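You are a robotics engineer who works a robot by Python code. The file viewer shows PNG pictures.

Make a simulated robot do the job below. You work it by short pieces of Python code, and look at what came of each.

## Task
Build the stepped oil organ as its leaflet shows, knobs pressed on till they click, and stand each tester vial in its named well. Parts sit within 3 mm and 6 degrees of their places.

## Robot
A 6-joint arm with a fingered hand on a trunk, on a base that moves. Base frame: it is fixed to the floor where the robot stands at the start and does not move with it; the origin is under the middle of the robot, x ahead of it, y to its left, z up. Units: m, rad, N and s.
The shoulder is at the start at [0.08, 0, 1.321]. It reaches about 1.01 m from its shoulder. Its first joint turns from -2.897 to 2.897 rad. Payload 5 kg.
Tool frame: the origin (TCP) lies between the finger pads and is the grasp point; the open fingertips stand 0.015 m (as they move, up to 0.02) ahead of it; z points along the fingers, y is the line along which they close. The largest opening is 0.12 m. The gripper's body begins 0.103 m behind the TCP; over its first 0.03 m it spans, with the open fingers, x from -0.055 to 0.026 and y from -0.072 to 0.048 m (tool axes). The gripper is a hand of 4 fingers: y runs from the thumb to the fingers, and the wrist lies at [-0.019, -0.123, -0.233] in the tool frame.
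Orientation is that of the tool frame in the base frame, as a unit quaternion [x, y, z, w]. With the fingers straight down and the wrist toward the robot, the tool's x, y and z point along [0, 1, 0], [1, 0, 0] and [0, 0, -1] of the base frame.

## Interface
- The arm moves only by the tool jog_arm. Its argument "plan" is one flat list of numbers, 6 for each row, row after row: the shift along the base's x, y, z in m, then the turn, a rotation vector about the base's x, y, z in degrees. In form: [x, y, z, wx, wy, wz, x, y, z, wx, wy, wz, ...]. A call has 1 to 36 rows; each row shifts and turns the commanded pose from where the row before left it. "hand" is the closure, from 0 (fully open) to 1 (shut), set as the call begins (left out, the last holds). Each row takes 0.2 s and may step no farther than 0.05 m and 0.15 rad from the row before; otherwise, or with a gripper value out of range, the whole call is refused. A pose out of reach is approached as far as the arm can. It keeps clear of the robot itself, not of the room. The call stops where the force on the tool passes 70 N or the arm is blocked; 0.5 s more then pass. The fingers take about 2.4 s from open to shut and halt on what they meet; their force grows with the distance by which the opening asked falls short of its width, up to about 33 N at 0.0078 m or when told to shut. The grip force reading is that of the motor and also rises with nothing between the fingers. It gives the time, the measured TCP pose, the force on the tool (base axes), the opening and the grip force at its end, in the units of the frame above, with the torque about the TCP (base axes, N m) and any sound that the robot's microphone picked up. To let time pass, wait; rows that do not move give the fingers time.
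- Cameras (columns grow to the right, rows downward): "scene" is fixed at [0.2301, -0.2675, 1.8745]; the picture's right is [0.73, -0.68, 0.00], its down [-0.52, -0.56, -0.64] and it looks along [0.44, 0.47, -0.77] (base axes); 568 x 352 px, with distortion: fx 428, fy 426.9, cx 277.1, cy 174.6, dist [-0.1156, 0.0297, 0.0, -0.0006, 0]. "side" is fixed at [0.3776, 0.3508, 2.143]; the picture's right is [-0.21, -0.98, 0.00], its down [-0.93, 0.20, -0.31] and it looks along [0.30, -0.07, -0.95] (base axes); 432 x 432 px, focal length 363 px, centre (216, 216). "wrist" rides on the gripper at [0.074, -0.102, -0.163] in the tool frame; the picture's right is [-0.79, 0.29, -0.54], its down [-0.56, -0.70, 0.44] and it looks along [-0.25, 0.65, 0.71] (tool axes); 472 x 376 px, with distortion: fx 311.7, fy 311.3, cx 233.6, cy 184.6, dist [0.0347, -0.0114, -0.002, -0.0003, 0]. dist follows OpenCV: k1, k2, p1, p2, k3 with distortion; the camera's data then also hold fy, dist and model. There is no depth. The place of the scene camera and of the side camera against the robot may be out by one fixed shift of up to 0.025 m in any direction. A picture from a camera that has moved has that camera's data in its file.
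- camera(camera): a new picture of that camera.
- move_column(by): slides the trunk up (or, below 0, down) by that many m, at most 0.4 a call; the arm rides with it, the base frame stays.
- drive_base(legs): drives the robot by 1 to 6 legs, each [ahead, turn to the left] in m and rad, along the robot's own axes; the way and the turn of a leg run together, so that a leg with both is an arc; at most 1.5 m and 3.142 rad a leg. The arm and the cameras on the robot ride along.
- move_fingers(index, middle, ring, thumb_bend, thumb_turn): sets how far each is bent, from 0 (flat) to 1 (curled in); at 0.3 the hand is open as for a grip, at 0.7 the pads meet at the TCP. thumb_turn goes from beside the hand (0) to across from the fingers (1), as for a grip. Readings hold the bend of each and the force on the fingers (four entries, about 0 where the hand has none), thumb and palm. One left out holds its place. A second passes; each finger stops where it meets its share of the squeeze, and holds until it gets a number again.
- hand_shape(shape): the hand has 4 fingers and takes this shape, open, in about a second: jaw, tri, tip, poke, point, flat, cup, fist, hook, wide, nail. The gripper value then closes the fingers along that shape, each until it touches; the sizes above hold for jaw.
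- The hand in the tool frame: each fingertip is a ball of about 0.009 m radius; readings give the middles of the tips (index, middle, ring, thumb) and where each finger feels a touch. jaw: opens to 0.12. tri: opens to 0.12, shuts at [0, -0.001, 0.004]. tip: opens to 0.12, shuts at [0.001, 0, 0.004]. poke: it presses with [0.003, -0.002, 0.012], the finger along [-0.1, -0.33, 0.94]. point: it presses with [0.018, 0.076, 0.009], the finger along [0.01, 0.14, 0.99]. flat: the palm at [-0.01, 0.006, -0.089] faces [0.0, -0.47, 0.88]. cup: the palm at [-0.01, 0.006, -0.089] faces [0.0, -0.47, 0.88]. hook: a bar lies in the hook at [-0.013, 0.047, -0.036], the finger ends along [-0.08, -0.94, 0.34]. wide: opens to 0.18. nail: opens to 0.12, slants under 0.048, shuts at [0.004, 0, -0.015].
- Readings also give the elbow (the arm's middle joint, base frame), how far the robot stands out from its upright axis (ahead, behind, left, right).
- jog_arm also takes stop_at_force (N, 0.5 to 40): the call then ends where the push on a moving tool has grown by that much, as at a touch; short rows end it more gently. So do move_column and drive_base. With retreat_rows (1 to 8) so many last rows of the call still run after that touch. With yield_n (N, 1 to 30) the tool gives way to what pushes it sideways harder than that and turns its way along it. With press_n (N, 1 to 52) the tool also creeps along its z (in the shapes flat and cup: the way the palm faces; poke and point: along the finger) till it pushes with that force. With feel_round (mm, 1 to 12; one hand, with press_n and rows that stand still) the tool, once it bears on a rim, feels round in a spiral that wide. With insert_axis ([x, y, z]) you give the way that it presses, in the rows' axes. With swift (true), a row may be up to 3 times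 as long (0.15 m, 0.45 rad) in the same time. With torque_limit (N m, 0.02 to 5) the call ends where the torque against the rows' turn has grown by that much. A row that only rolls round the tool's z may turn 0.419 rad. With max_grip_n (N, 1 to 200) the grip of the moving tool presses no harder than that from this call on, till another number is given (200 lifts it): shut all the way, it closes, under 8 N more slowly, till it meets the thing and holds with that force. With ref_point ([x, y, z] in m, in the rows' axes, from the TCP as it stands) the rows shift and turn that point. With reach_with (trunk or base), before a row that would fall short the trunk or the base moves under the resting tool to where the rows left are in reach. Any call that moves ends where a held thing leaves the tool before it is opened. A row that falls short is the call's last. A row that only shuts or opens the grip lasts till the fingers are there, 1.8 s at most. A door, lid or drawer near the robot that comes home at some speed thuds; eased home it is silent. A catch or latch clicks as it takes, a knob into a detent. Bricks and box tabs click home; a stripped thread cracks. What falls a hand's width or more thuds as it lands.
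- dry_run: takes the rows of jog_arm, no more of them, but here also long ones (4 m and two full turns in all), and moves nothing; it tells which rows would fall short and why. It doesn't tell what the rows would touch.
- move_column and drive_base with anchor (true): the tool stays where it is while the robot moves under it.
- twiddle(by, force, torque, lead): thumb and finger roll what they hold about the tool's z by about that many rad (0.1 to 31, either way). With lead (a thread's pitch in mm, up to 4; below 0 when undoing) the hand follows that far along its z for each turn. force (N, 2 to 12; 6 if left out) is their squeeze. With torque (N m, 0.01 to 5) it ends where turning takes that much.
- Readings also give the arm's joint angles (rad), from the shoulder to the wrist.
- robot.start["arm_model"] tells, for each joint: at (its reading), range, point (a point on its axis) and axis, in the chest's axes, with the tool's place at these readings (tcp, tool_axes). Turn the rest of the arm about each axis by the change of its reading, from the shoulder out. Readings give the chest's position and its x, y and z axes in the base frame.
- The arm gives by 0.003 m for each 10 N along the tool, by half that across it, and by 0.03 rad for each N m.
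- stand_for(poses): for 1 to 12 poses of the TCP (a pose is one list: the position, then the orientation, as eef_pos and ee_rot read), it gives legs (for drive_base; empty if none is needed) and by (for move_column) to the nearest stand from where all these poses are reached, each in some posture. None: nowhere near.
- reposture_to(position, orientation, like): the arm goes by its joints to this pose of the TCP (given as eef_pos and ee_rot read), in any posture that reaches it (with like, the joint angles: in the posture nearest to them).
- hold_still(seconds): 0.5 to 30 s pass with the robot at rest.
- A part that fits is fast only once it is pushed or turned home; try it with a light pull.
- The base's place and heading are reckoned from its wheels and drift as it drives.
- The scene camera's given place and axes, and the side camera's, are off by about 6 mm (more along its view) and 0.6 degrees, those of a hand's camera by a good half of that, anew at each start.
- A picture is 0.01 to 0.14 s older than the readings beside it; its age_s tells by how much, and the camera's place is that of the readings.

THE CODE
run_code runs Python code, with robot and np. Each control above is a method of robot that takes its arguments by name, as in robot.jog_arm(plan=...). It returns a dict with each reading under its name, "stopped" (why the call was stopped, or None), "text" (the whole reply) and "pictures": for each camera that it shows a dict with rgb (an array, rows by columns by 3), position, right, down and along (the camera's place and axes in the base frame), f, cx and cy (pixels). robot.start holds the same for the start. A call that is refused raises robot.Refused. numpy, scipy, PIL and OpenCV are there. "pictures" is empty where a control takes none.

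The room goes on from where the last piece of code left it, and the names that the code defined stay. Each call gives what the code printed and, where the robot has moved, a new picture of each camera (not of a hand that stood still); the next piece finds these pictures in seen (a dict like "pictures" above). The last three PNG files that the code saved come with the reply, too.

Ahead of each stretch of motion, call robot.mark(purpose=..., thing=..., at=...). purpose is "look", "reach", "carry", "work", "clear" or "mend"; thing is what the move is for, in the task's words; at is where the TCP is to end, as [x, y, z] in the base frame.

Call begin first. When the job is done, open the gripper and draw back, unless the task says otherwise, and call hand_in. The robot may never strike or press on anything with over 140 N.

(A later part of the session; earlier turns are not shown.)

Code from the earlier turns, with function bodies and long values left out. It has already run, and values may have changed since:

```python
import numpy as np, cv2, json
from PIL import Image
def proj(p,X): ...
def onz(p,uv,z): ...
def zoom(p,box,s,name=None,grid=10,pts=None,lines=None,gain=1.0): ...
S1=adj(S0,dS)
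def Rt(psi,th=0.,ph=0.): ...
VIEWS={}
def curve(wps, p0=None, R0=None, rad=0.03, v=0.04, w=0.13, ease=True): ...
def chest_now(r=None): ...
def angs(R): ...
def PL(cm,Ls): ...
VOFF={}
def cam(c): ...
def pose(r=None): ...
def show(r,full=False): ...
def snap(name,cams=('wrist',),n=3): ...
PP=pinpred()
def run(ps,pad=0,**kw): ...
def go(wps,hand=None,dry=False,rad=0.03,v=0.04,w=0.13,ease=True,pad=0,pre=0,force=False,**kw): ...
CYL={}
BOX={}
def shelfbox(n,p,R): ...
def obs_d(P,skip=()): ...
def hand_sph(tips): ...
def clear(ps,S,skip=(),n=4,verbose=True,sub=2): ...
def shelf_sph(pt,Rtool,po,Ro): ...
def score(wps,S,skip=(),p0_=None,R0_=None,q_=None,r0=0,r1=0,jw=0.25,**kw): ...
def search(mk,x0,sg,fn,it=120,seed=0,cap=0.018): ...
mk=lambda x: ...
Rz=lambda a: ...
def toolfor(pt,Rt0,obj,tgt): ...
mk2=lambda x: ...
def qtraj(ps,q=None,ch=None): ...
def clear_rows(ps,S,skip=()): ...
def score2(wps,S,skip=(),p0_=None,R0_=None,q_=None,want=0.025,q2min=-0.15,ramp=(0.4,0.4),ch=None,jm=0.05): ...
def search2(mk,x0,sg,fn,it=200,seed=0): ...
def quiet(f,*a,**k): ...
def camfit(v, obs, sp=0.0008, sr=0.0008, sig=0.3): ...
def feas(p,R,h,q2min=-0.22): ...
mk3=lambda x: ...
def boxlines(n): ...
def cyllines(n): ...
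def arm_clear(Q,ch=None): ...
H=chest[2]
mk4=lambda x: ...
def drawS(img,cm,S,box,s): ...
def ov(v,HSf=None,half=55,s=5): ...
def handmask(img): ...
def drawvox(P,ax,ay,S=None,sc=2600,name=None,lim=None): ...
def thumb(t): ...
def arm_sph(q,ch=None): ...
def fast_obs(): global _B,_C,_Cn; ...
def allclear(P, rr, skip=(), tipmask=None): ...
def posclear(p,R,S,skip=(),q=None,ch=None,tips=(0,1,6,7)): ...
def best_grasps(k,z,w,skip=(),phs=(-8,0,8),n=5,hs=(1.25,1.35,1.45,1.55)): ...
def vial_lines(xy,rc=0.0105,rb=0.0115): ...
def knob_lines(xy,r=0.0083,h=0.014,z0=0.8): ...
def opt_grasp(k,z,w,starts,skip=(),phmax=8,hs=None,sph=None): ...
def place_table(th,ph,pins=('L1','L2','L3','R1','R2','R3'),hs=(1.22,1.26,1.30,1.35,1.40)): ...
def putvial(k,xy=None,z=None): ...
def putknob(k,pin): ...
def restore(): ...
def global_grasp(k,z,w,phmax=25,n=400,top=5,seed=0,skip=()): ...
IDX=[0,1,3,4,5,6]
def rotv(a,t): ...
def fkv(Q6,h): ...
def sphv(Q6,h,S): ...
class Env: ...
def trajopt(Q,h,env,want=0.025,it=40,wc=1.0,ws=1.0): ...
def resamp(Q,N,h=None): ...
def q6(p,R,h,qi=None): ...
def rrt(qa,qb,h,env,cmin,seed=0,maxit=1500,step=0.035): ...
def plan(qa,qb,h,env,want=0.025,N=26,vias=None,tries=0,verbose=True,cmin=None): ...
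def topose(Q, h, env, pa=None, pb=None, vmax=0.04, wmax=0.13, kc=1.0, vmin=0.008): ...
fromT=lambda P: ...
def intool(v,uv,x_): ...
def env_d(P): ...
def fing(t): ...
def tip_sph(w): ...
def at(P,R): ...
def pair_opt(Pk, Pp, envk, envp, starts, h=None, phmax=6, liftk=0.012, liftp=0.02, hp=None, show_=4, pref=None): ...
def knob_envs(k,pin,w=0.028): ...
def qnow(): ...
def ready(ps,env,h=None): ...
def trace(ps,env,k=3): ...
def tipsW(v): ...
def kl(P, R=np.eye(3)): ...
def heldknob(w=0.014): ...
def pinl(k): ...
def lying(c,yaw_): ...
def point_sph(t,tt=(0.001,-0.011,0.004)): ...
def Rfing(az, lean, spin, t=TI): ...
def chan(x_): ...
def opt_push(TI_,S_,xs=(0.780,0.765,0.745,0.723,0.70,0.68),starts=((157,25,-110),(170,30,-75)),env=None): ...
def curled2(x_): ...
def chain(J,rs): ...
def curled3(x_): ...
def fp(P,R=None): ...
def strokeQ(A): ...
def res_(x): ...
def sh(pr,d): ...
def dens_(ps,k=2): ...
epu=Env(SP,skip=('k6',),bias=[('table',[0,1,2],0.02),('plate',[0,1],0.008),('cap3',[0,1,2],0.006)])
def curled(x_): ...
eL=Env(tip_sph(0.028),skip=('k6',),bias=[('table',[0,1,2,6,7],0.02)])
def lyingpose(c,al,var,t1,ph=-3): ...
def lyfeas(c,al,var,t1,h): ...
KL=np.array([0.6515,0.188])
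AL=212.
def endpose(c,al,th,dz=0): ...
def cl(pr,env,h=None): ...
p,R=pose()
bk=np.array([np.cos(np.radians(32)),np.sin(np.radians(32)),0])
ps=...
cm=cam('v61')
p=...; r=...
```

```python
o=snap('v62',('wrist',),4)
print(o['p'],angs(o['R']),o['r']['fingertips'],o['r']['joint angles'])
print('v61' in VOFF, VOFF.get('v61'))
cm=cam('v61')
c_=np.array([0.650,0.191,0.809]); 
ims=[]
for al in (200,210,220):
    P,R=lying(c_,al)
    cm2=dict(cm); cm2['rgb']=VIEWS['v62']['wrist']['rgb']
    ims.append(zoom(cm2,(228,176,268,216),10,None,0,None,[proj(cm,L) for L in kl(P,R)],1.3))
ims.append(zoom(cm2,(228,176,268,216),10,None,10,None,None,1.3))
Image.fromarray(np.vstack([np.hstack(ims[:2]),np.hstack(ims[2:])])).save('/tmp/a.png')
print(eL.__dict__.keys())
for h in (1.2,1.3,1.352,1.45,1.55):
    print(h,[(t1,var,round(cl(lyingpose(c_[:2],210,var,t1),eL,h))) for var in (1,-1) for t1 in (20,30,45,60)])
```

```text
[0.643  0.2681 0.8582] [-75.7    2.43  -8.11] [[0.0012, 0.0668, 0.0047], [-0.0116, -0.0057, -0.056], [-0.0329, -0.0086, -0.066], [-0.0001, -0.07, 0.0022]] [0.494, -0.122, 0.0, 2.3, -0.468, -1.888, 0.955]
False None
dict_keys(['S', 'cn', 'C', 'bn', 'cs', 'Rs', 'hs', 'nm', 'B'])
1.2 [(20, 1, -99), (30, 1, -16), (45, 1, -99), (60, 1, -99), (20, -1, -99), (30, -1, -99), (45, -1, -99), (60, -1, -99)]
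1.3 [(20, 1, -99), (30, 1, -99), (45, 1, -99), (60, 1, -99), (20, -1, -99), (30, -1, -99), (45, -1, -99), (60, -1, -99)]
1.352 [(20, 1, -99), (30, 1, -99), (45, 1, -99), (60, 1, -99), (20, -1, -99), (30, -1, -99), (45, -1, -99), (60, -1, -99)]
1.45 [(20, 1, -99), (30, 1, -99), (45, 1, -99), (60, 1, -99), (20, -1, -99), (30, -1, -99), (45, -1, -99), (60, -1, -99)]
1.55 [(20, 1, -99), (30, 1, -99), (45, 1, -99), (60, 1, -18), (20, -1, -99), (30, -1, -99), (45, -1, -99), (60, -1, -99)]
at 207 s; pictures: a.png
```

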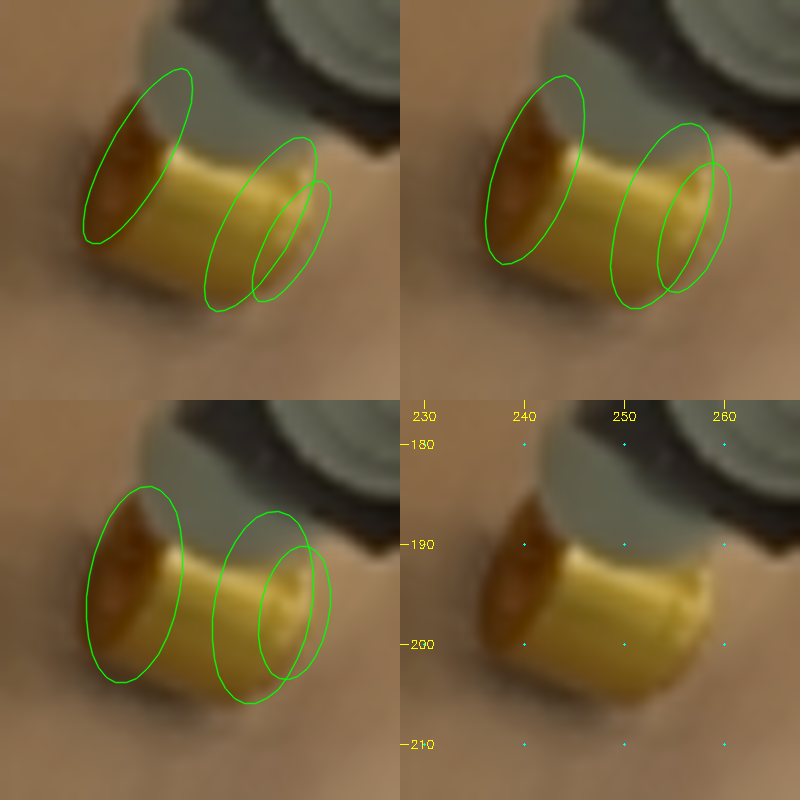

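```python
KL=np.array([0.651,0.1915]); AL=210.
CYL['k6'][:2]=list(KL); CYL['cap3'][:2]=[0.7213,0.1775]; fast_obs()
chest,yaw=chest_now(); H=chest[2]
eL=Env(tip_sph(0.03),skip=('k6',),bias=[('table',[0,1,2,6,7],0.02)])
for th in (-25,-15,-8,0,8):
    print(th,round(cl(endpose(KL,AL,th),eL),1),round(cl(endpose(KL,AL,th,0.025),eL),1),np.round(feas(*endpose(KL,AL,th),H)[1],2), round(cl(endpose([0.70,0.30],179,th),eL),1))
eO=Env(np.r_[tip_sph(0.12),tip_sph(0.07),tip_sph(0.03)])
pre=endpose(KL,AL,-15,0.025)
Q=plan(qnow(),q6(*pre,H),H,Env(np.r_[tip_sph(0.07),tip_sph(0.03)]),want=0.025)
ps=topose(Q,H,eO,pose(),pre); ready(ps,eO); trace(ps,eO,2)
```

```text
-25 -99 -99 [ 1.06 -0.23  0.    2.19  0.44 -1.39 -1.34] -99
-15 18.7 25.3 [ 1.1  -0.12  0.    2.13  0.5  -1.59 -1.26] 14.0
-8 17.5 19.6 [ 1.12 -0.05  0.    2.06  0.54 -1.7  -1.2 ] 14.1
0 8.9 13.5 [ 1.15  0.03  0.    1.98  0.59 -1.81 -1.14] 14.2
8 -4.1 8.2 [ 1.16  0.11  0.    1.87  0.65 -1.9  -1.08] 9.1
   init 2 cost 0.1125 min 11.4
   [(11.4, 'k6', 99, 40), (20.1, 'cap4', 99, 2), (23.3, 'brown', 98, 7), (24.0, 'slotL', 99, 6), (24.6, 'table', 99, 0)]
rows 19 ik 0.0000 dry True [(-2.5, 'cap4', 75, 0), (11.4, 'k6', 75, 80), (19.9, 'cap3', 22, 0), (21.0, 'slotL', 75, 6)]
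   0 [0.645 0.266 0.86 ] [-72.46   1.44  -8.3 ] 19
   2 [0.649 0.256 0.865] [-59.61  -0.11  -9.11] 26
   4 [0.652 0.245 0.87 ] [-45.25  -1.3   -9.28] 20
   6 [0.655 0.234 0.875] [-30.93  -2.44  -8.56] 23
   8 [0.656 0.224 0.88 ] [-16.76  -4.07  -7.06] 30
   10 [0.657 0.213 0.883] [-2.85 -6.55 -5.13] 32
   12 [0.657 0.204 0.881] [10.8  -9.94 -3.39] 31
   14 [0.655 0.196 0.865] [ 22.63 -13.22  -2.69] 18
   16 [0.653 0.193 0.851] [ 27.6  -14.47  -2.83] 4
   18 [0.651 0.192 0.841] [ 30. -15.  -3.] -2
at 207 s; pictures: scene, wrist, side
```

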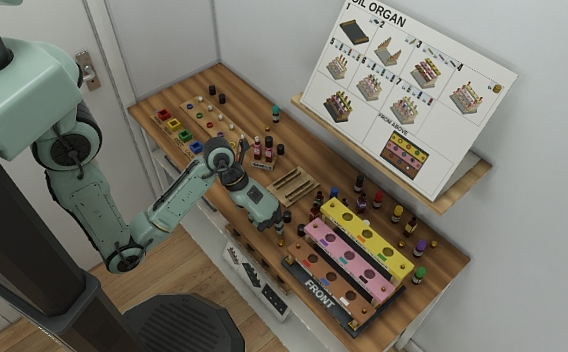

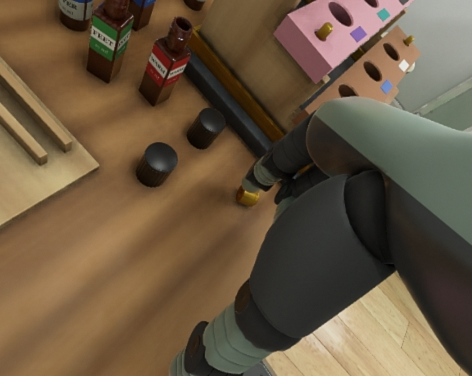

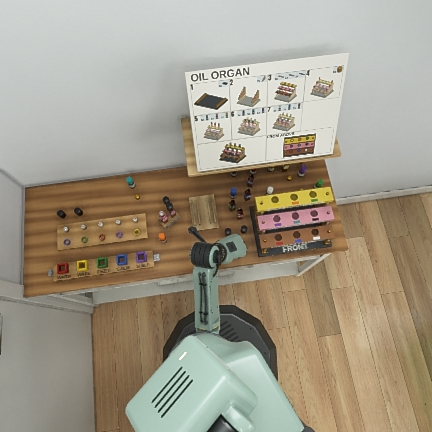

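```python
robot.mark(purpose='mend',thing='brass knob',at=[float(x) for x in endpose(KL,AL,-15)[0]])
r=run(ps,pad=1,hand=0.75)
o=snap('v63',('wrist',),4); print(o['r']['fingertips'])
cm=cam('v63'); u=proj(cm,np.r_[KL,0.809])[0]; b=(int(u[0])-40,int(u[1])-40,int(u[0])+40,int(u[1])+30)
P,R=lying(np.r_[KL,0.809],AL)
Image.fromarray(np.hstack([zoom(cm,b,7,None,10,None,None,1.3),zoom(cm,b,7,None,0,proj(cm,tipsW('v63')),[proj(cm,L) for L in kl(P,R)],1.3)])).save('/tmp/a.png')
```

```text
t 211.1 stop: None p [0.6522 0.1909 0.8432] ang [ 30.02 -14.8   -3.07] F [-0.5, -0.7, -0.3] T [0.0, 0.02, -0.01] w 0.0298 gf 0.1
    meas-cmd [ 1.  -1.4  1.7] [ 0.14  0.16 -0.  ]
[[0.0014, 0.0238, 0.0047], [-0.0119, -0.0046, -0.0542], [-0.0332, -0.0075, -0.0657], [0.0001, -0.0257, 0.0044]]
at 211 s; pictures: scene, wrist, side, a.png
```

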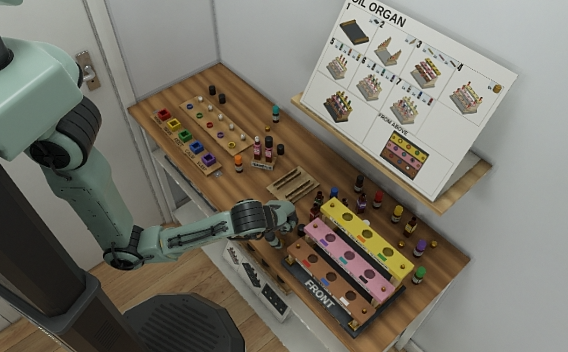

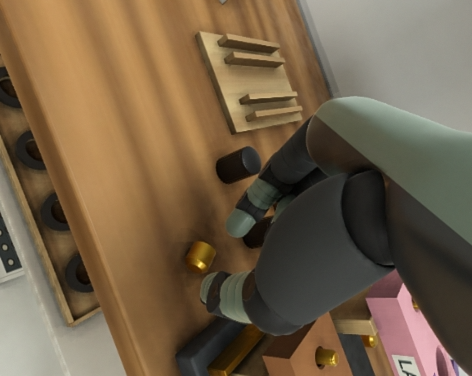

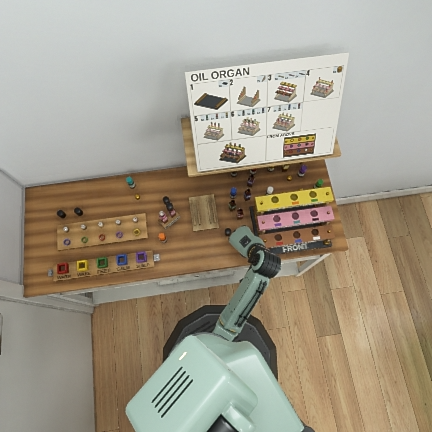

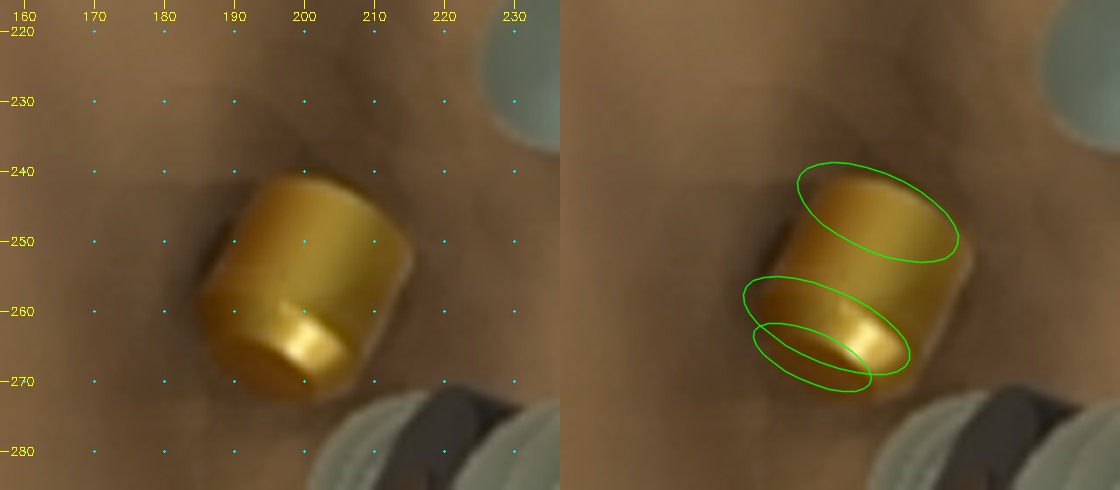

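```python
u=proj(cm,np.r_[KL,0.809])[0]+[2.3,1.8]; KL=onz(cm,u,0.809)[:2]; print(KL)
pk=endpose(KL,AL,-15)
r=go([(pk[0]+[0,0,0.015],pk[1]),pk],v=0.012,rad=0.005,force=True,stop_at_force=4,pad=1)
o=snap('v64',('wrist',),3); print(o['r']['fingertips'],o['r']['finger forces'], np.round(tipsW('v64'),4)[[0,3]])
cm=cam('v64'); u=proj(cm,np.r_[KL,0.809])[0]; b=(int(u[0])-40,int(u[1])-45,int(u[0])+40,int(u[1])+45)
P,R=lying(np.r_[KL,0.809],AL)
Image.fromarray(np.hstack([zoom(cm,b,7,None,10,None,None,1.3),zoom(cm,b,7,None,0,proj(cm,tipsW('v64')),[proj(cm,L) for L in kl(P,R)],1.3)])).save('/tmp/a.png')
```

```text
[0.6522 0.1894]
rows 4 ikerr 0.0000 maxdq 0.02 limit margin 0.36 min|q6| 1.59 leaflet 0.210 wall 0.317 arm-table 0.190 q [ 1.1  -0.11  0.    2.12  0.5  -1.59 -1.26]
t 212.6 stop: None p [0.6526 0.1891 0.8179] ang [ 30.09 -14.82  -2.98] F [0.6, 0.2, 0.6] T [0.02, 0.0, 0.03] w 0.0298 gf 0.0
    touch : [[0.0045, 0.0258, 0.0159], None, None, None]
    meas-cmd [ 0.2 -1.   1.4] [0.16 0.08 0.09]
[[0.0014, 0.0238, 0.0047], [-0.0119, -0.0046, -0.0542], [-0.0332, -0.0075, -0.0657], [0.0001, -0.0257, 0.0044]] [0.7, 0.0, 0.0, 0.0, 0.0, 0.1] [[0.673  0.2008 0.8118]
 [0.6305 0.1755 0.8149]]
at 213 s; pictures: scene, wrist, side, a.png
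```

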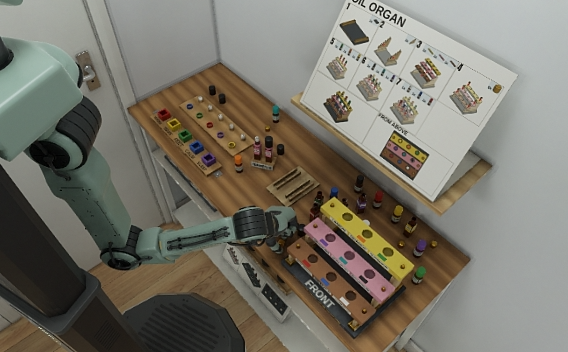

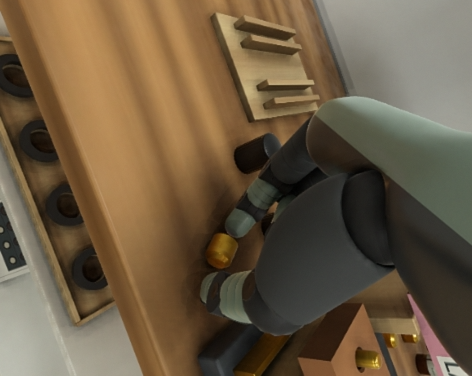

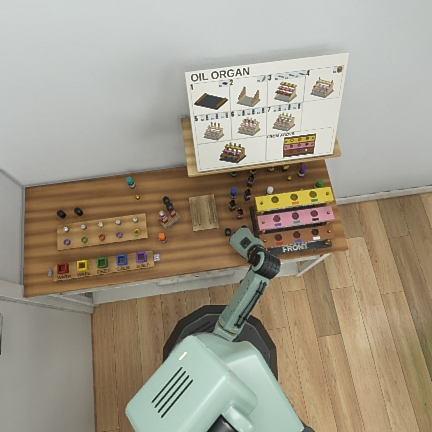

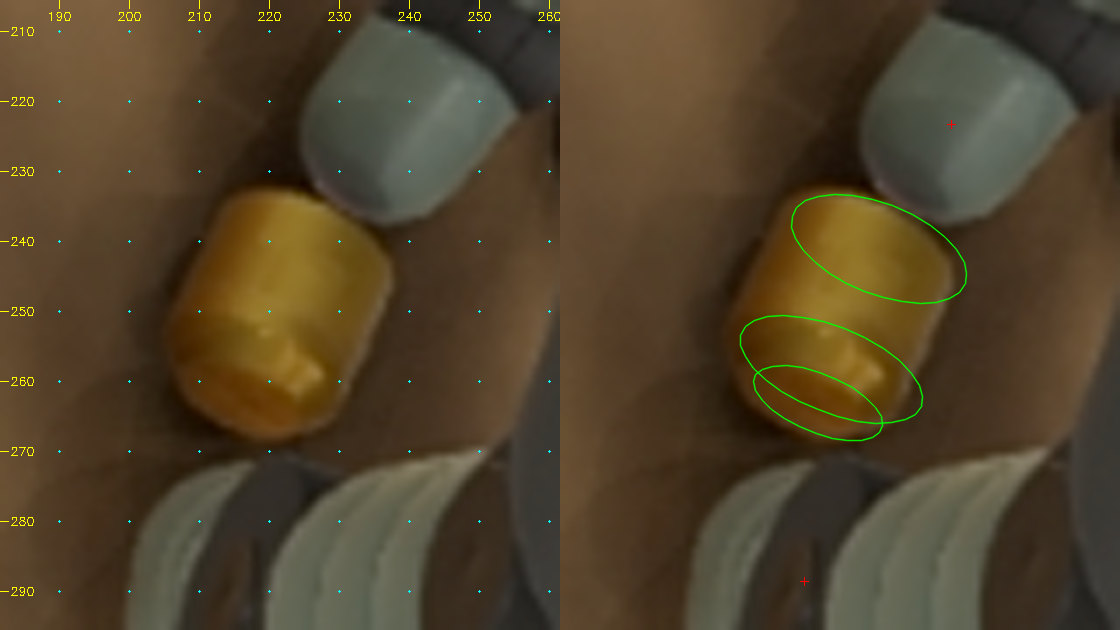

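```python
p,R=pose(); d=R[:,0]*0.0007; d[2]=0.0008
r=run([(p+d,R)],pad=5,hand=1.0,max_grip_n=5)
print(r['fingertips'],r['finger forces'])
o=snap('v65',('wrist',),3)
cm=cam('v65')
Image.fromarray(np.hstack([zoom(cm,b,7,None,10,proj(cm,tipsW('v65')),None,1.3)])).save('/tmp/a.png')
```

```text
t 214.3 stop: None p [0.6521 0.1885 0.8169] ang [ 29.97 -14.69  -3.04] F [0.7, 0.2, -1.0] T [0.01, 0.02, 0.0] w 0.0147 gf 3.1
    mean force : [-0.05, 0.02, 0.5]
    touch : [[0.0015, 0.008, 0.0044], None, None, [0.0, -0.0083, 0.0032]]
    meas-cmd [-0.  -2.2 -0.4] [ 0.25  0.19 -0.04]
[[0.0019, 0.0162, 0.0053], [-0.0113, -0.0051, -0.0616], [-0.0331, -0.0071, -0.0713], [0.0005, -0.0152, 0.003]] [3.1, 0.1, 0.0, 0.0, 3.0, 0.0]
at 214 s; pictures: scene, wrist, side, a.png
```

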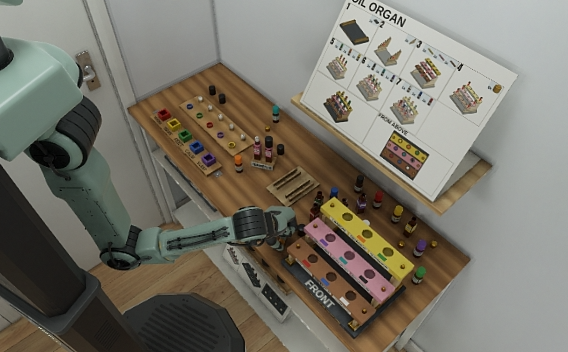

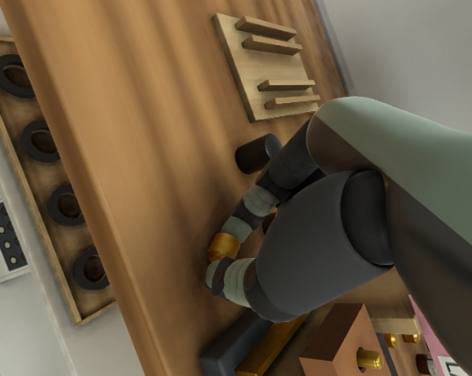

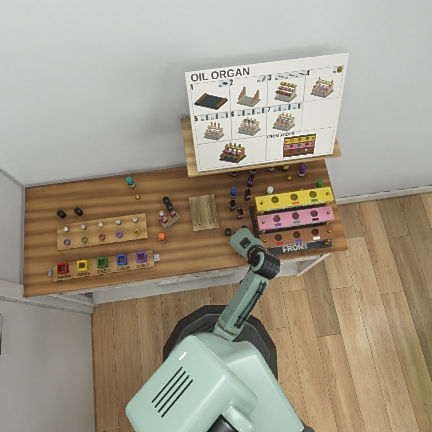

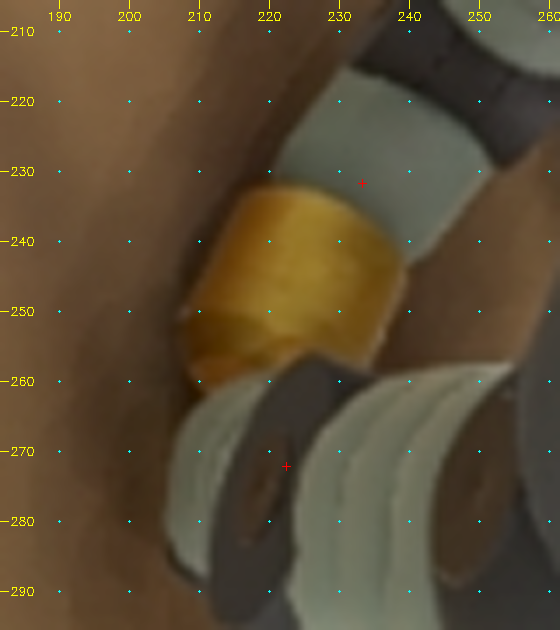

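```python
print(o['r']['fingertips'],o['r']['finger forces'])
res=[]
for x in (0.67,0.685,0.70,0.715):
  for y in (0.28,0.30,0.32,0.34):
    for al in (172,180,188):
        a=max(cl(endpose([x,y],al,th),eL) for th in (-15,-8))
        b_=[round(cl(lyingpose([x,y],al,-1,t1),eL)) for t1 in (35,45)]
        res.append((min(a,min(b_)),x,y,al,round(a),b_))
res.sort(key=lambda t:-t[0]); [print(t) for t in res[:14]]
ek,ep=knob_envs('k6','L3',0.018)
for th in (35,45,55):
    print(th,[(ps_,round(cl(at(PP['L3']+[0,0,0.001],Rt(ps_,th,-3)),ep))) for ps_ in (-120,-105,-90,-75,-60)])
```

```text
[[0.0019, 0.0162, 0.0053], [-0.0113, -0.0051, -0.0616], [-0.0331, -0.0071, -0.0713], [0.0005, -0.0152, 0.003]] [3.1, 0.1, 0.0, 0.0, 3.0, 0.0]
(14, 0.685, 0.28, 180, 15, [16, 14])
(14, 0.685, 0.28, 188, 18, [16, 14])
(14, 0.685, 0.3, 188, 21, [16, 14])
(14, 0.7, 0.3, 180, 14, [16, 14])
(14, 0.7, 0.3, 188, 15, [16, 14])
(14, 0.7, 0.32, 180, 15, [16, 14])
(14, 0.7, 0.32, 188, 16, [16, 14])
(14, 0.7, 0.34, 188, 17, [16, 14])
(12, 0.7, 0.28, 172, 13, [12, 12])
(9, 0.7, 0.28, 180, 13, [9, 9])
(6, 0.7, 0.28, 188, 14, [6, 6])
(np.float64(3.6000234932065354), 0.715, 0.34, 188, 4, [16, 14])
(np.float64(3.142746986390962), 0.715, 0.34, 180, 3, [16, 14])
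(np.float64(2.503974614002223), 0.715, 0.32, 188, 3, [16, 14])
35 [(-120, 20), (-105, 20), (-90, 20), (-75, 18), (-60, 14)]
45 [(-120, 15), (-105, 16), (-90, 15), (-75, 12), (-60, 5)]
55 [(-120, 10), (-105, 11), (-90, 10), (-75, 7), (-60, -5)]
at 214 s; pictures: none, as the robot has not moved
```

```python
K2=np.array([0.685,0.30]); A2=186.
pd=endpose(K2,A2,-15,0.0005); p,R=pose()
eH=Env(heldknob(0.016),skip=('k6',),bias=[('table',[0,1,2,6,7,len(heldknob())-1],0.02)])
ps=curve([(p+[0,0.002,0.012],R,0.008),(np.r_[0.66,0.25,p[2]+0.012],Rt(18,-15,-3),0.03),(pd[0]+[0,0,0.012],pd[1],0.008),pd],v=0.02)
ready(ps,eH); trace(ps,eH,2)
```

```text
rows 9 ik 0.0000 dry True [(17.3, 'table', 35, 40), (21.3, 'cap4', 0, 4), (22.1, 'brown', 0, 19), (26.0, 'cap3', 0, 17)]
   0 [0.652 0.192 0.824] [ 30. -15.  -3.] 23
   2 [0.656 0.22  0.829] [ 24.22 -15.    -3.  ] 23
   4 [0.665 0.258 0.829] [ 16.06 -15.    -3.  ] 25
   6 [0.682 0.293 0.829] [  7.8 -15.   -3. ] 29
   8 [0.685 0.301 0.817] [  6. -15.  -3.] 17
at 214 s; pictures: scene, wrist, side
```

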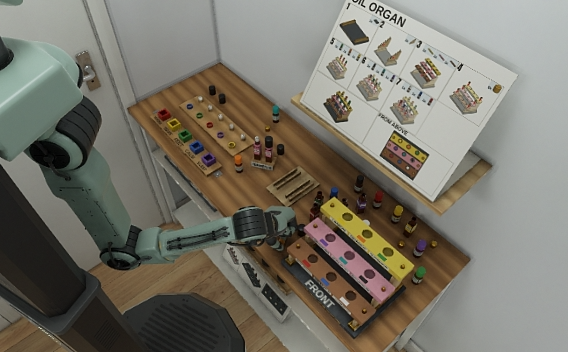

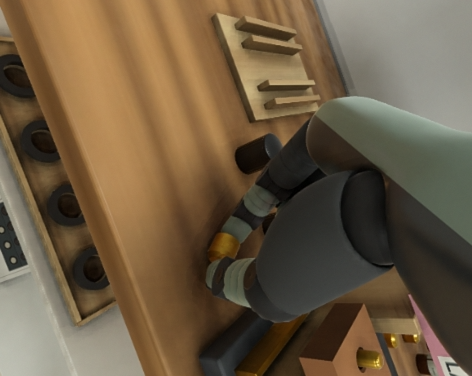

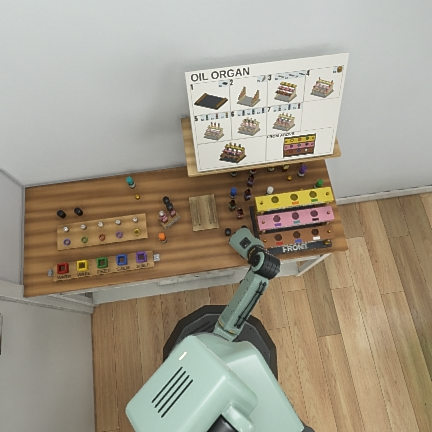

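```python
robot.mark(purpose='mend',thing='brass knob',at=[float(x) for x in pd[0]])
ps=curve([(p+[0,0.002,0.012],R,0.008),(np.r_[0.66,0.25,p[2]+0.012],Rt(18,-15,-3),0.03),(pd[0]+[0,0,0.012],pd[1],0.008),(pd[0]+[0,0,0.004],pd[1])],v=0.016)
r=run(ps); print(r['fingertips'],r['finger forces'])
if r['gripper_width']>0.01:
    r=run([(pd[0]+[0,0,z_],pd[1]) for z_ in (0.002,0.0005,-0.001)],stop_at_force=2); print(r['fingertips'],r['finger forces'])
o=snap('v66',('wrist',),3)
cm=cam('v66')
Image.fromarray(np.hstack([zoom(cm,b,7,None,10,proj(cm,tipsW('v66')),None,1.3)])).save('/tmp/a.png')
```

```text
t 217.0 stop: None p [0.6853 0.2991 0.8196] ang [  6.53 -14.84  -3.12] F [0.1, -0.9, -0.3] T [0.0, 0.0, 0.01] w 0.014 gf 2.5
    touch : [[0.0011, 0.0087, 0.0031], None, None, [0.0007, -0.0077, 0.003]]
    meas-cmd [-0.2 -1.5 -1.4] [0.15 0.14 0.5 ]
[[0.0019, 0.0162, 0.0053], [-0.0108, -0.004, -0.0654], [-0.0337, -0.0063, -0.0739], [0.0, -0.0167, 0.0037]] [2.5, 0.1, 0.0, 0.0, 2.5, 0.1]
t 217.8 stop: None p [0.6863 0.2991 0.8174] ang [  6.44 -14.92  -3.05] F [0.4, -0.5, 0.8] T [-0.04, -0.02, -0.01] w 0.0144 gf 3.2
    touch : [[0.0022, 0.0114, 0.0069], None, None, [0.0014, -0.0082, 0.0024]]
    meas-cmd [ 0.8 -1.5  1.5] [0.07 0.06 0.42]
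[[0.0019, 0.0162, 0.0053], [-0.0108, -0.0038, -0.0639], [-0.033, -0.007, -0.0727], [0.0, -0.0167, 0.0037]] [3.7, 0.0, 0.1, 0.0, 2.7, 0.0]
at 218 s; pictures: scene, wrist, side, a.png
```

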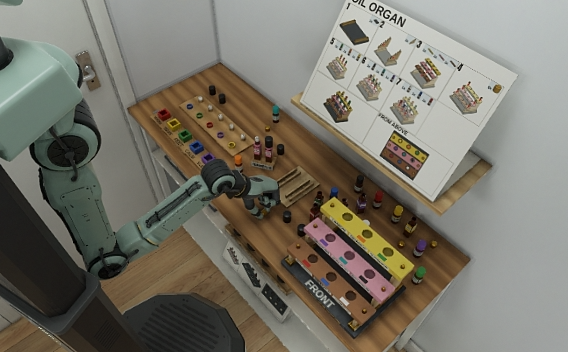

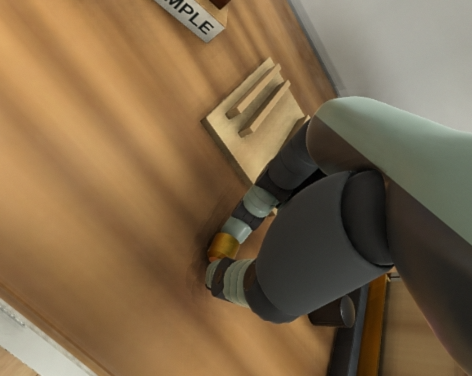

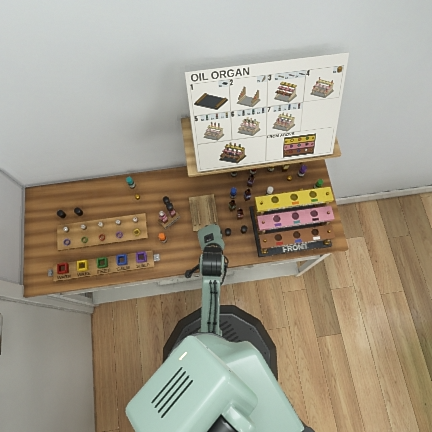

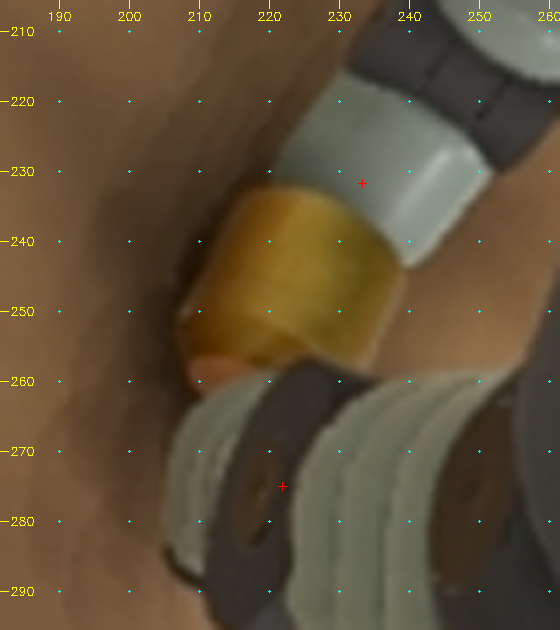

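```python
p,R=pose()
ps=[(p+[0,0,0.0005],R)]*3+[(p+[0,0,z_],R) for z_ in (0.004,0.012,0.024)]
r=run(ps,hand=0.75); print(r['fingertips'],r['finger forces'])
o=snap('v67',('wrist',),3); cm=cam('v67')
u=proj(cm,np.r_[K2,0.809])[0]; b=(int(u[0])-40,int(u[1])-40,int(u[0])+40,int(u[1])+30)
P,R=lying(np.r_[K2,0.809],A2)
Image.fromarray(np.hstack([zoom(cm,b,7,None,10,None,None,1.3),zoom(cm,b,7,None,0,proj(cm,tipsW('v67')),[proj(cm,L) for L in kl(P,R)],1.3)])).save('/tmp/a.png')
```

```text
t 220.5 stop: None p [0.6852 0.2995 0.8416] ang [  6.44 -14.89  -3.01] F [0.4, -0.4, -0.5] T [0.03, 0.02, 0.0] w 0.0308 gf 0.1
    meas-cmd [-0.3 -1.1  1.6] [0.1  0.02 0.43]
[[0.0012, 0.0241, 0.0057], [-0.0116, -0.0036, -0.0549], [-0.0332, -0.0089, -0.0669], [-0.0004, -0.0249, 0.004]] [0.1, 0.0, 0.0, 0.0, 0.0, 0.0]
at 221 s; pictures: scene, wrist, side, a.png
```

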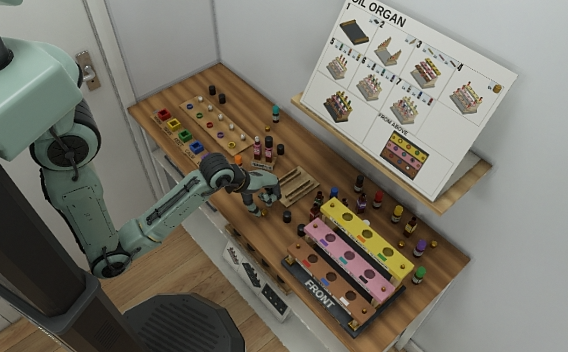

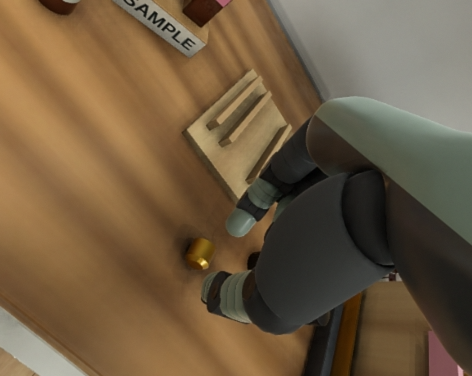

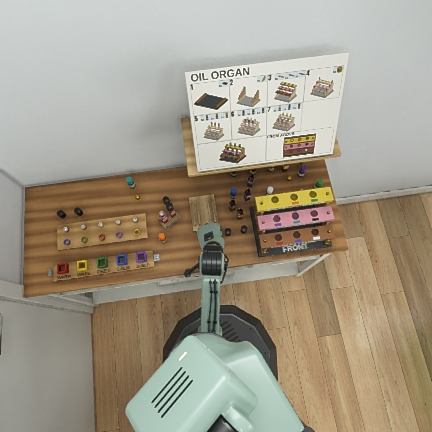

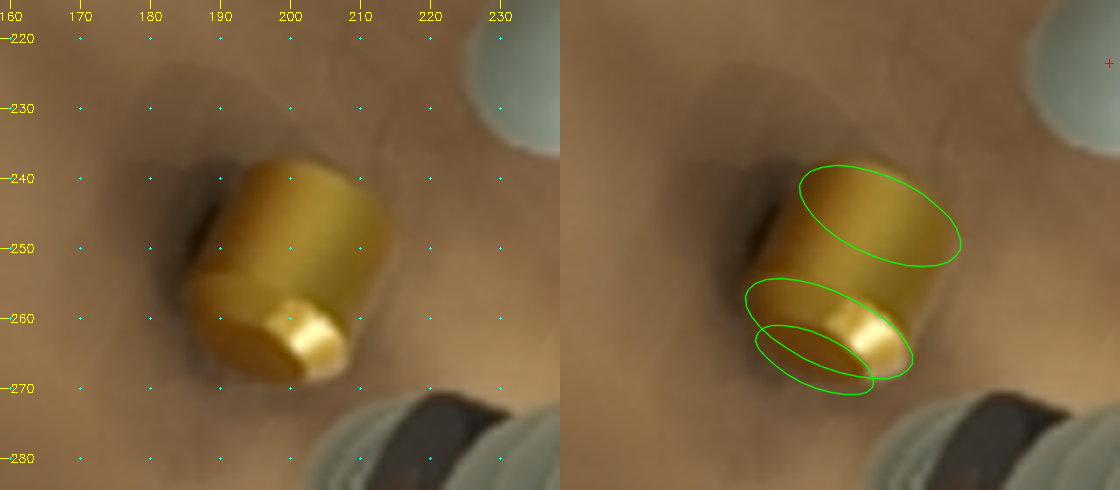

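```python
K2=onz(cm,u+[0.9,-1.2],0.809)[:2]; A2=185.; print(K2)
CYL['k6'][:2]=list(K2); fast_obs()
def lyingpose(c,al,var,t1,ph=-3,al_=0.003,z=0.8118):
    R=Rt(al+90,t1,ph) if var>0 else Rt(al-90,-t1,ph)
    n=np.array([np.cos(np.radians(al)),np.sin(np.radians(al)),0]); return at(np.r_[c,z]+n*al_,R)
eL=Env(tip_sph(0.03),skip=('k6',),bias=[('table',[0,1,2,6,7],0.02)]); eA=Env(tip_sph(0.03))
for t1 in (40,45,50):
  for ph in (-3,0):
    pk=lyingpose(K2,A2,-1,t1,ph); print(t1,ph,cl(pk,eL),np.round(feas(*pk,H)[1],2), eL.rep(q6(*pk,H)[None],H,3))
pk=lyingpose(K2,A2,-1,45,-1); pre=(pk[0]+[0,0,0.024],pk[1])
Q=plan(qnow(),q6(*pre,H),H,eA,want=0.02)
ps=topose(Q,H,eA,pose(),pre); ready(ps,eA); trace(ps,eA,2)
```

```text
[0.6862 0.2998]
40 -3 15.209819600628073 [ 1.05 -0.12  0.    2.    0.92 -1.8  -2.34] [(15.2, 'table', 0, 8), (31.2, 'cap4', 0, 6), (53.9, 'rack', 0, 6)]
40 0 13.799549448059846 [ 1.07 -0.09  0.    1.96  0.95 -1.85 -2.35] [(13.8, 'table', 0, 8), (30.3, 'cap4', 0, 7), (53.0, 'rack', 0, 6)]
45 -3 13.890473329551968 [ 1.09 -0.15  0.    1.99  0.97 -1.76 -2.43] [(13.9, 'table', 0, 8), (31.3, 'cap4', 0, 6), (53.9, 'rack', 0, 6)]
45 0 12.588713364464777 [ 1.11 -0.12  0.    1.95  1.   -1.81 -2.44] [(12.6, 'table', 0, 8), (30.7, 'cap4', 0, 6), (53.0, 'rack', 0, 6)]
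50 -3 12.456411505858757 [ 1.13 -0.18  0.    1.98  1.03 -1.72 -2.53] [(12.5, 'table', 0, 8), (31.3, 'cap4', 0, 6), (53.9, 'rack', 0, 6)]
50 0 11.273070493032067 [ 1.14 -0.15  0.    1.94  1.06 -1.77 -2.54] [(11.3, 'table', 0, 8), (30.6, 'cap4', 0, 6), (53.0, 'rack', 0, 6)]
   init 2 cost 0.0968 min 9.5
   [(9.5, 'k6', 0, 0), (24.1, 'table', 0, 0), (31.1, 'cap4', 98, 6), (38.6, 'rack', 0, 0), (43.4, 'rails', 0, 3)]
rows 16 ik 0.0000 dry True [(9.5, 'k6', 0, 0), (24.1, 'table', 0, 0), (31.1, 'cap4', 62, 6), (38.6, 'rack', 0, 0)]
   0 [0.688 0.3   0.845] [  7.47 -15.12  -3.06] 15
   2 [0.696 0.298 0.865] [ 17.05 -16.04  -3.09] 33
   4 [0.701 0.297 0.874] [ 31.36 -18.04  -2.3 ] 42
   6 [0.702 0.296 0.876] [ 45.2  -21.22  -0.89] 44
   8 [0.701 0.297 0.876] [ 58.48 -25.9    0.69] 44
   10 [0.698 0.297 0.874] [ 71.28 -32.14   1.8 ] 42
   12 [0.691 0.299 0.864] [ 84.18 -39.57   1.46] 34
   14 [0.682 0.3   0.844] [ 93.45 -44.35  -0.5 ] 15
   15 [0.681 0.3   0.839] [ 95. -45.  -1.] 10
at 221 s; pictures: scene, wrist, side
```

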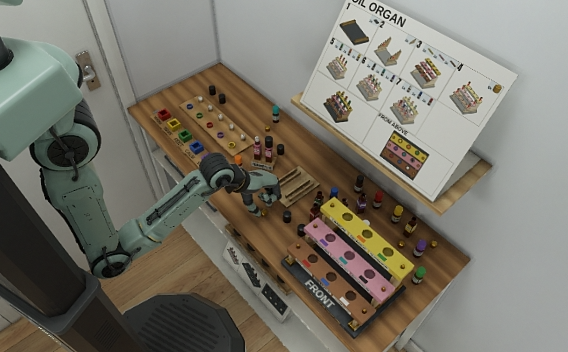

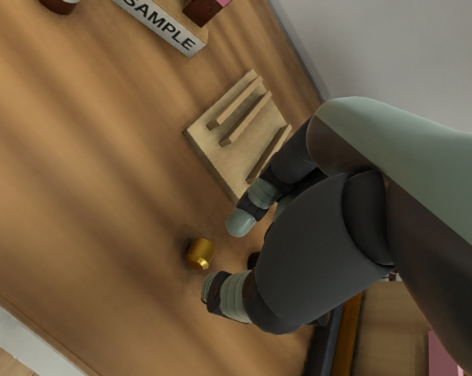

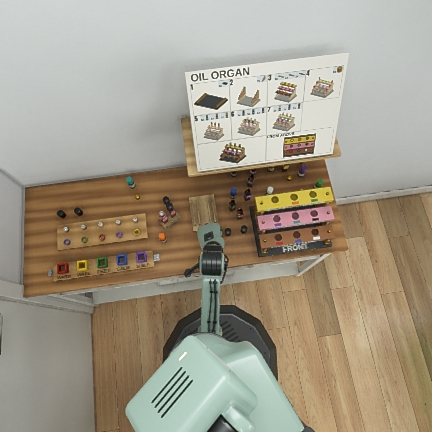

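```python
robot.mark(purpose='mend',thing='brass knob',at=[float(x) for x in pk[0]])
r=run(ps,pad=1)
o=snap('v68',('wrist',),3); cm=cam('v68'); print(o['r']['fingertips'])
u=proj(cm,np.r_[K2,0.809])[0]; b=(int(u[0])-40,int(u[1])-40,int(u[0])+40,int(u[1])+30)
P,R=lying(np.r_[K2,0.809],A2)
Image.fromarray(np.hstack([zoom(cm,b,7,None,10,None,None,1.3),zoom(cm,b,7,None,0,proj(cm,tipsW('v68')),[proj(cm,L) for L in kl(P,R)],1.3)])).save('/tmp/a.png')
```

```text
t 224.3 stop: None p [0.6819 0.2994 0.8412] ang [ 95.44 -44.79  -1.48] F [0.2, -0.2, -1.0] T [0.02, 0.01, -0.01] w 0.0308 gf 0.1
    meas-cmd [ 1.1 -0.3  2.2] [-0.36  0.18  0.1 ]
[[0.0012, 0.0241, 0.0057], [-0.0116, -0.0036, -0.0549], [-0.0332, -0.0089, -0.0669], [-0.0004, -0.0249, 0.004]]
at 224 s; pictures: scene, wrist, side, a.png
```

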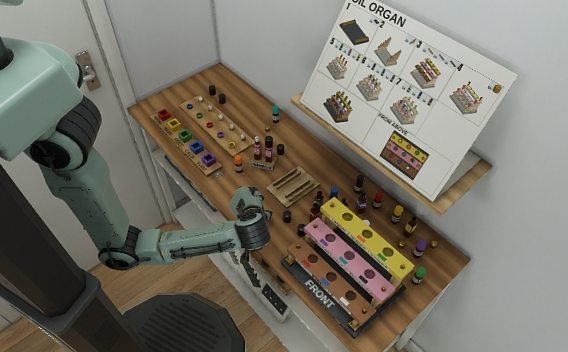

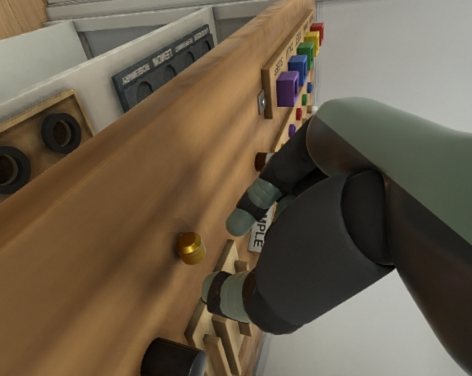

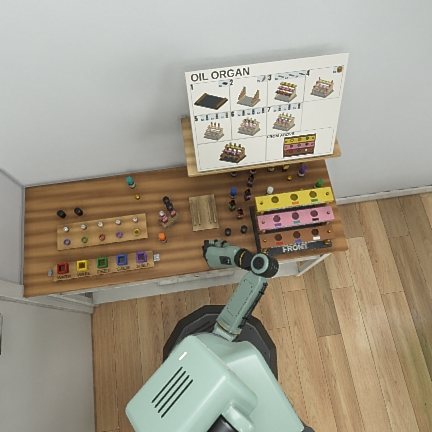

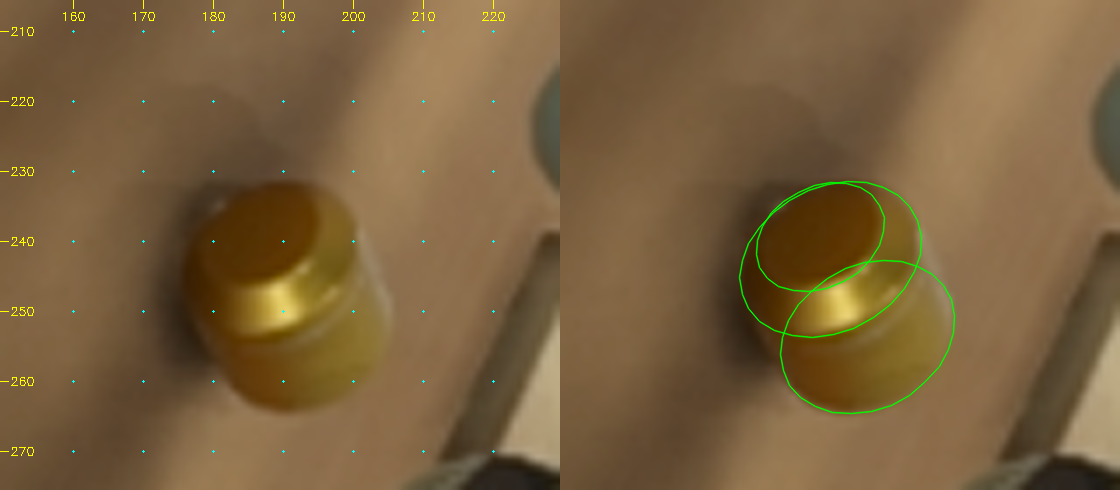

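```python
r=run([(pk[0]+[0,0,z_],pk[1]) for z_ in (0.018,0.011,0.005,0.002,0.0,-0.001)],stop_at_force=2,pad=1)
o=snap('v69',('wrist',),3); print(o['r']['fingertips'],o['r']['finger forces'], np.round(tipsW('v69'),4)[[0,3]])
cm=cam('v69'); u=proj(cm,np.r_[K2,0.809])[0]; b=(int(u[0])-40,int(u[1])-45,int(u[0])+40,int(u[1])+45)
Image.fromarray(np.hstack([zoom(cm,b,7,None,10,None,None,1.3),zoom(cm,b,7,None,0,proj(cm,tipsW('v69')),[proj(cm,L) for L in kl(P,R)],1.3)])).save('/tmp/a.png')
```

```text
t 226.0 stop: None p [0.6814 0.2982 0.8146] ang [ 95.24 -44.69  -1.42] F [0.2, 0.6, -0.2] T [0.0, 0.01, -0.01] w 0.0308 gf 0.0
    meas-cmd [ 0.6 -1.5  0.6] [-0.32  0.28 -0.05]
[[0.0012, 0.0241, 0.0057], [-0.0116, -0.0036, -0.0549], [-0.0332, -0.0089, -0.0669], [-0.0004, -0.0249, 0.004]] [0.1, 0.0, 0.0, 0.1, 0.0, 0.0] [[0.6827 0.3224 0.8093]
 [0.6863 0.2736 0.8125]]
at 226 s; pictures: scene, wrist, side, a.png
```

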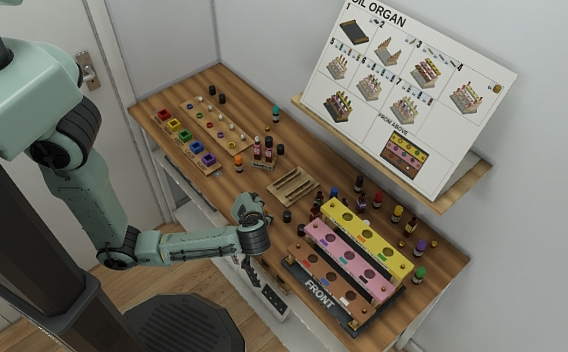

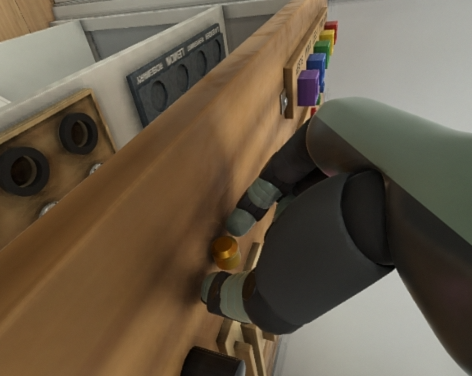

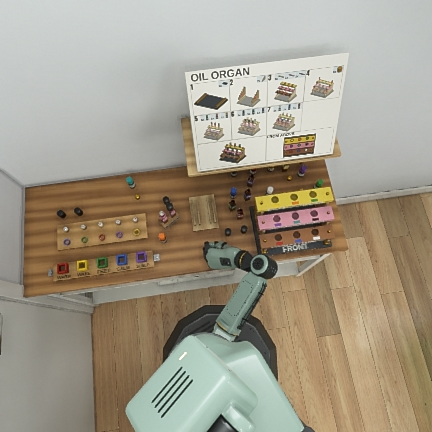

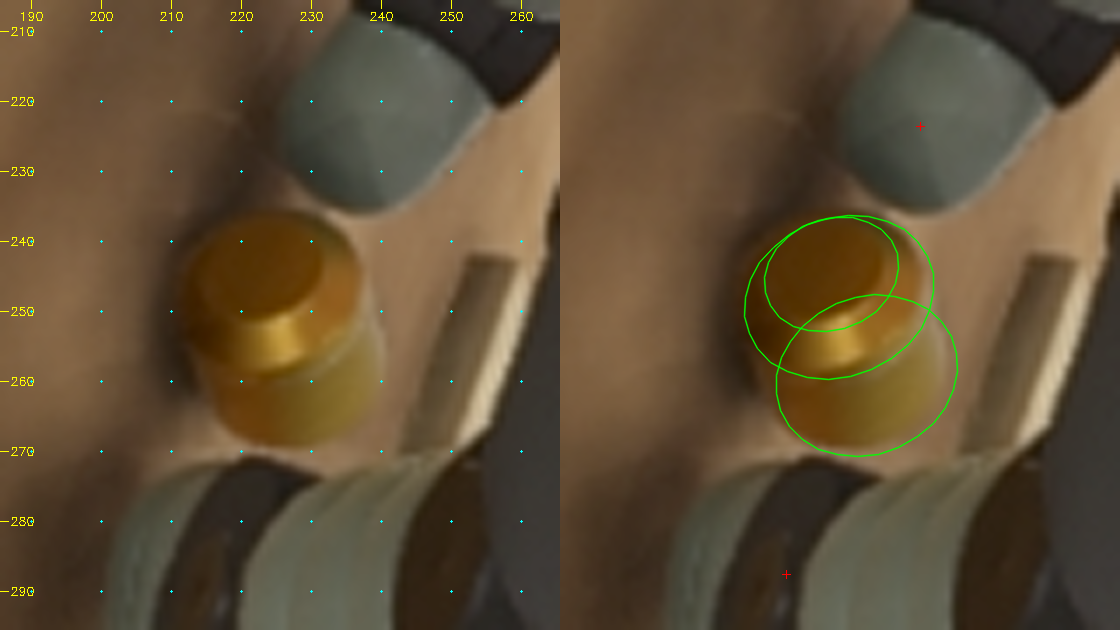

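```python
p,R=pose()
r=run([(p+[0,0.001,-0.0004],R)],pad=5,hand=1.0,max_grip_n=6)
print(r['fingertips'],r['finger forces'])
o=snap('v70',('wrist',),3); cm=cam('v70'); P,R=lying(np.r_[K2,0.809],A2); print(np.round(tipsW('v70'),4)[[0,3]])
Image.fromarray(np.hstack([zoom(cm,b,7,None,10,None,None,1.3),zoom(cm,b,7,None,0,proj(cm,tipsW('v70')),[proj(cm,L) for L in kl(P,R)],1.3)])).save('/tmp/a.png')
```

```text
t 227.7 stop: None p [0.6811 0.3007 0.8154] ang [ 95.08 -44.85  -1.07] F [0.3, 1.2, 4.2] T [0.1, -0.03, -0.01] w 0.0111 gf 6.3
    mean force : [-0.34, 1.08, 3.78]
    touch : [[0.0027, 0.0116, 0.0088], None, None, [0.0024, -0.0077, 0.0037]]
    meas-cmd [ 0.3 -0.   1.8] [-0.06  0.14  0.03]
[[0.0027, 0.0151, 0.0047], [-0.0117, -0.0038, -0.0608], [-0.0328, -0.0093, -0.0713], [-0.0001, -0.0156, 0.0026]] [9.9, 0.0, 0.1, 0.1, 6.1, 0.0]
[[0.6813 0.3158 0.81  ]
 [0.6841 0.2853 0.8138]]
at 228 s; pictures: scene, wrist, side, a.png
```

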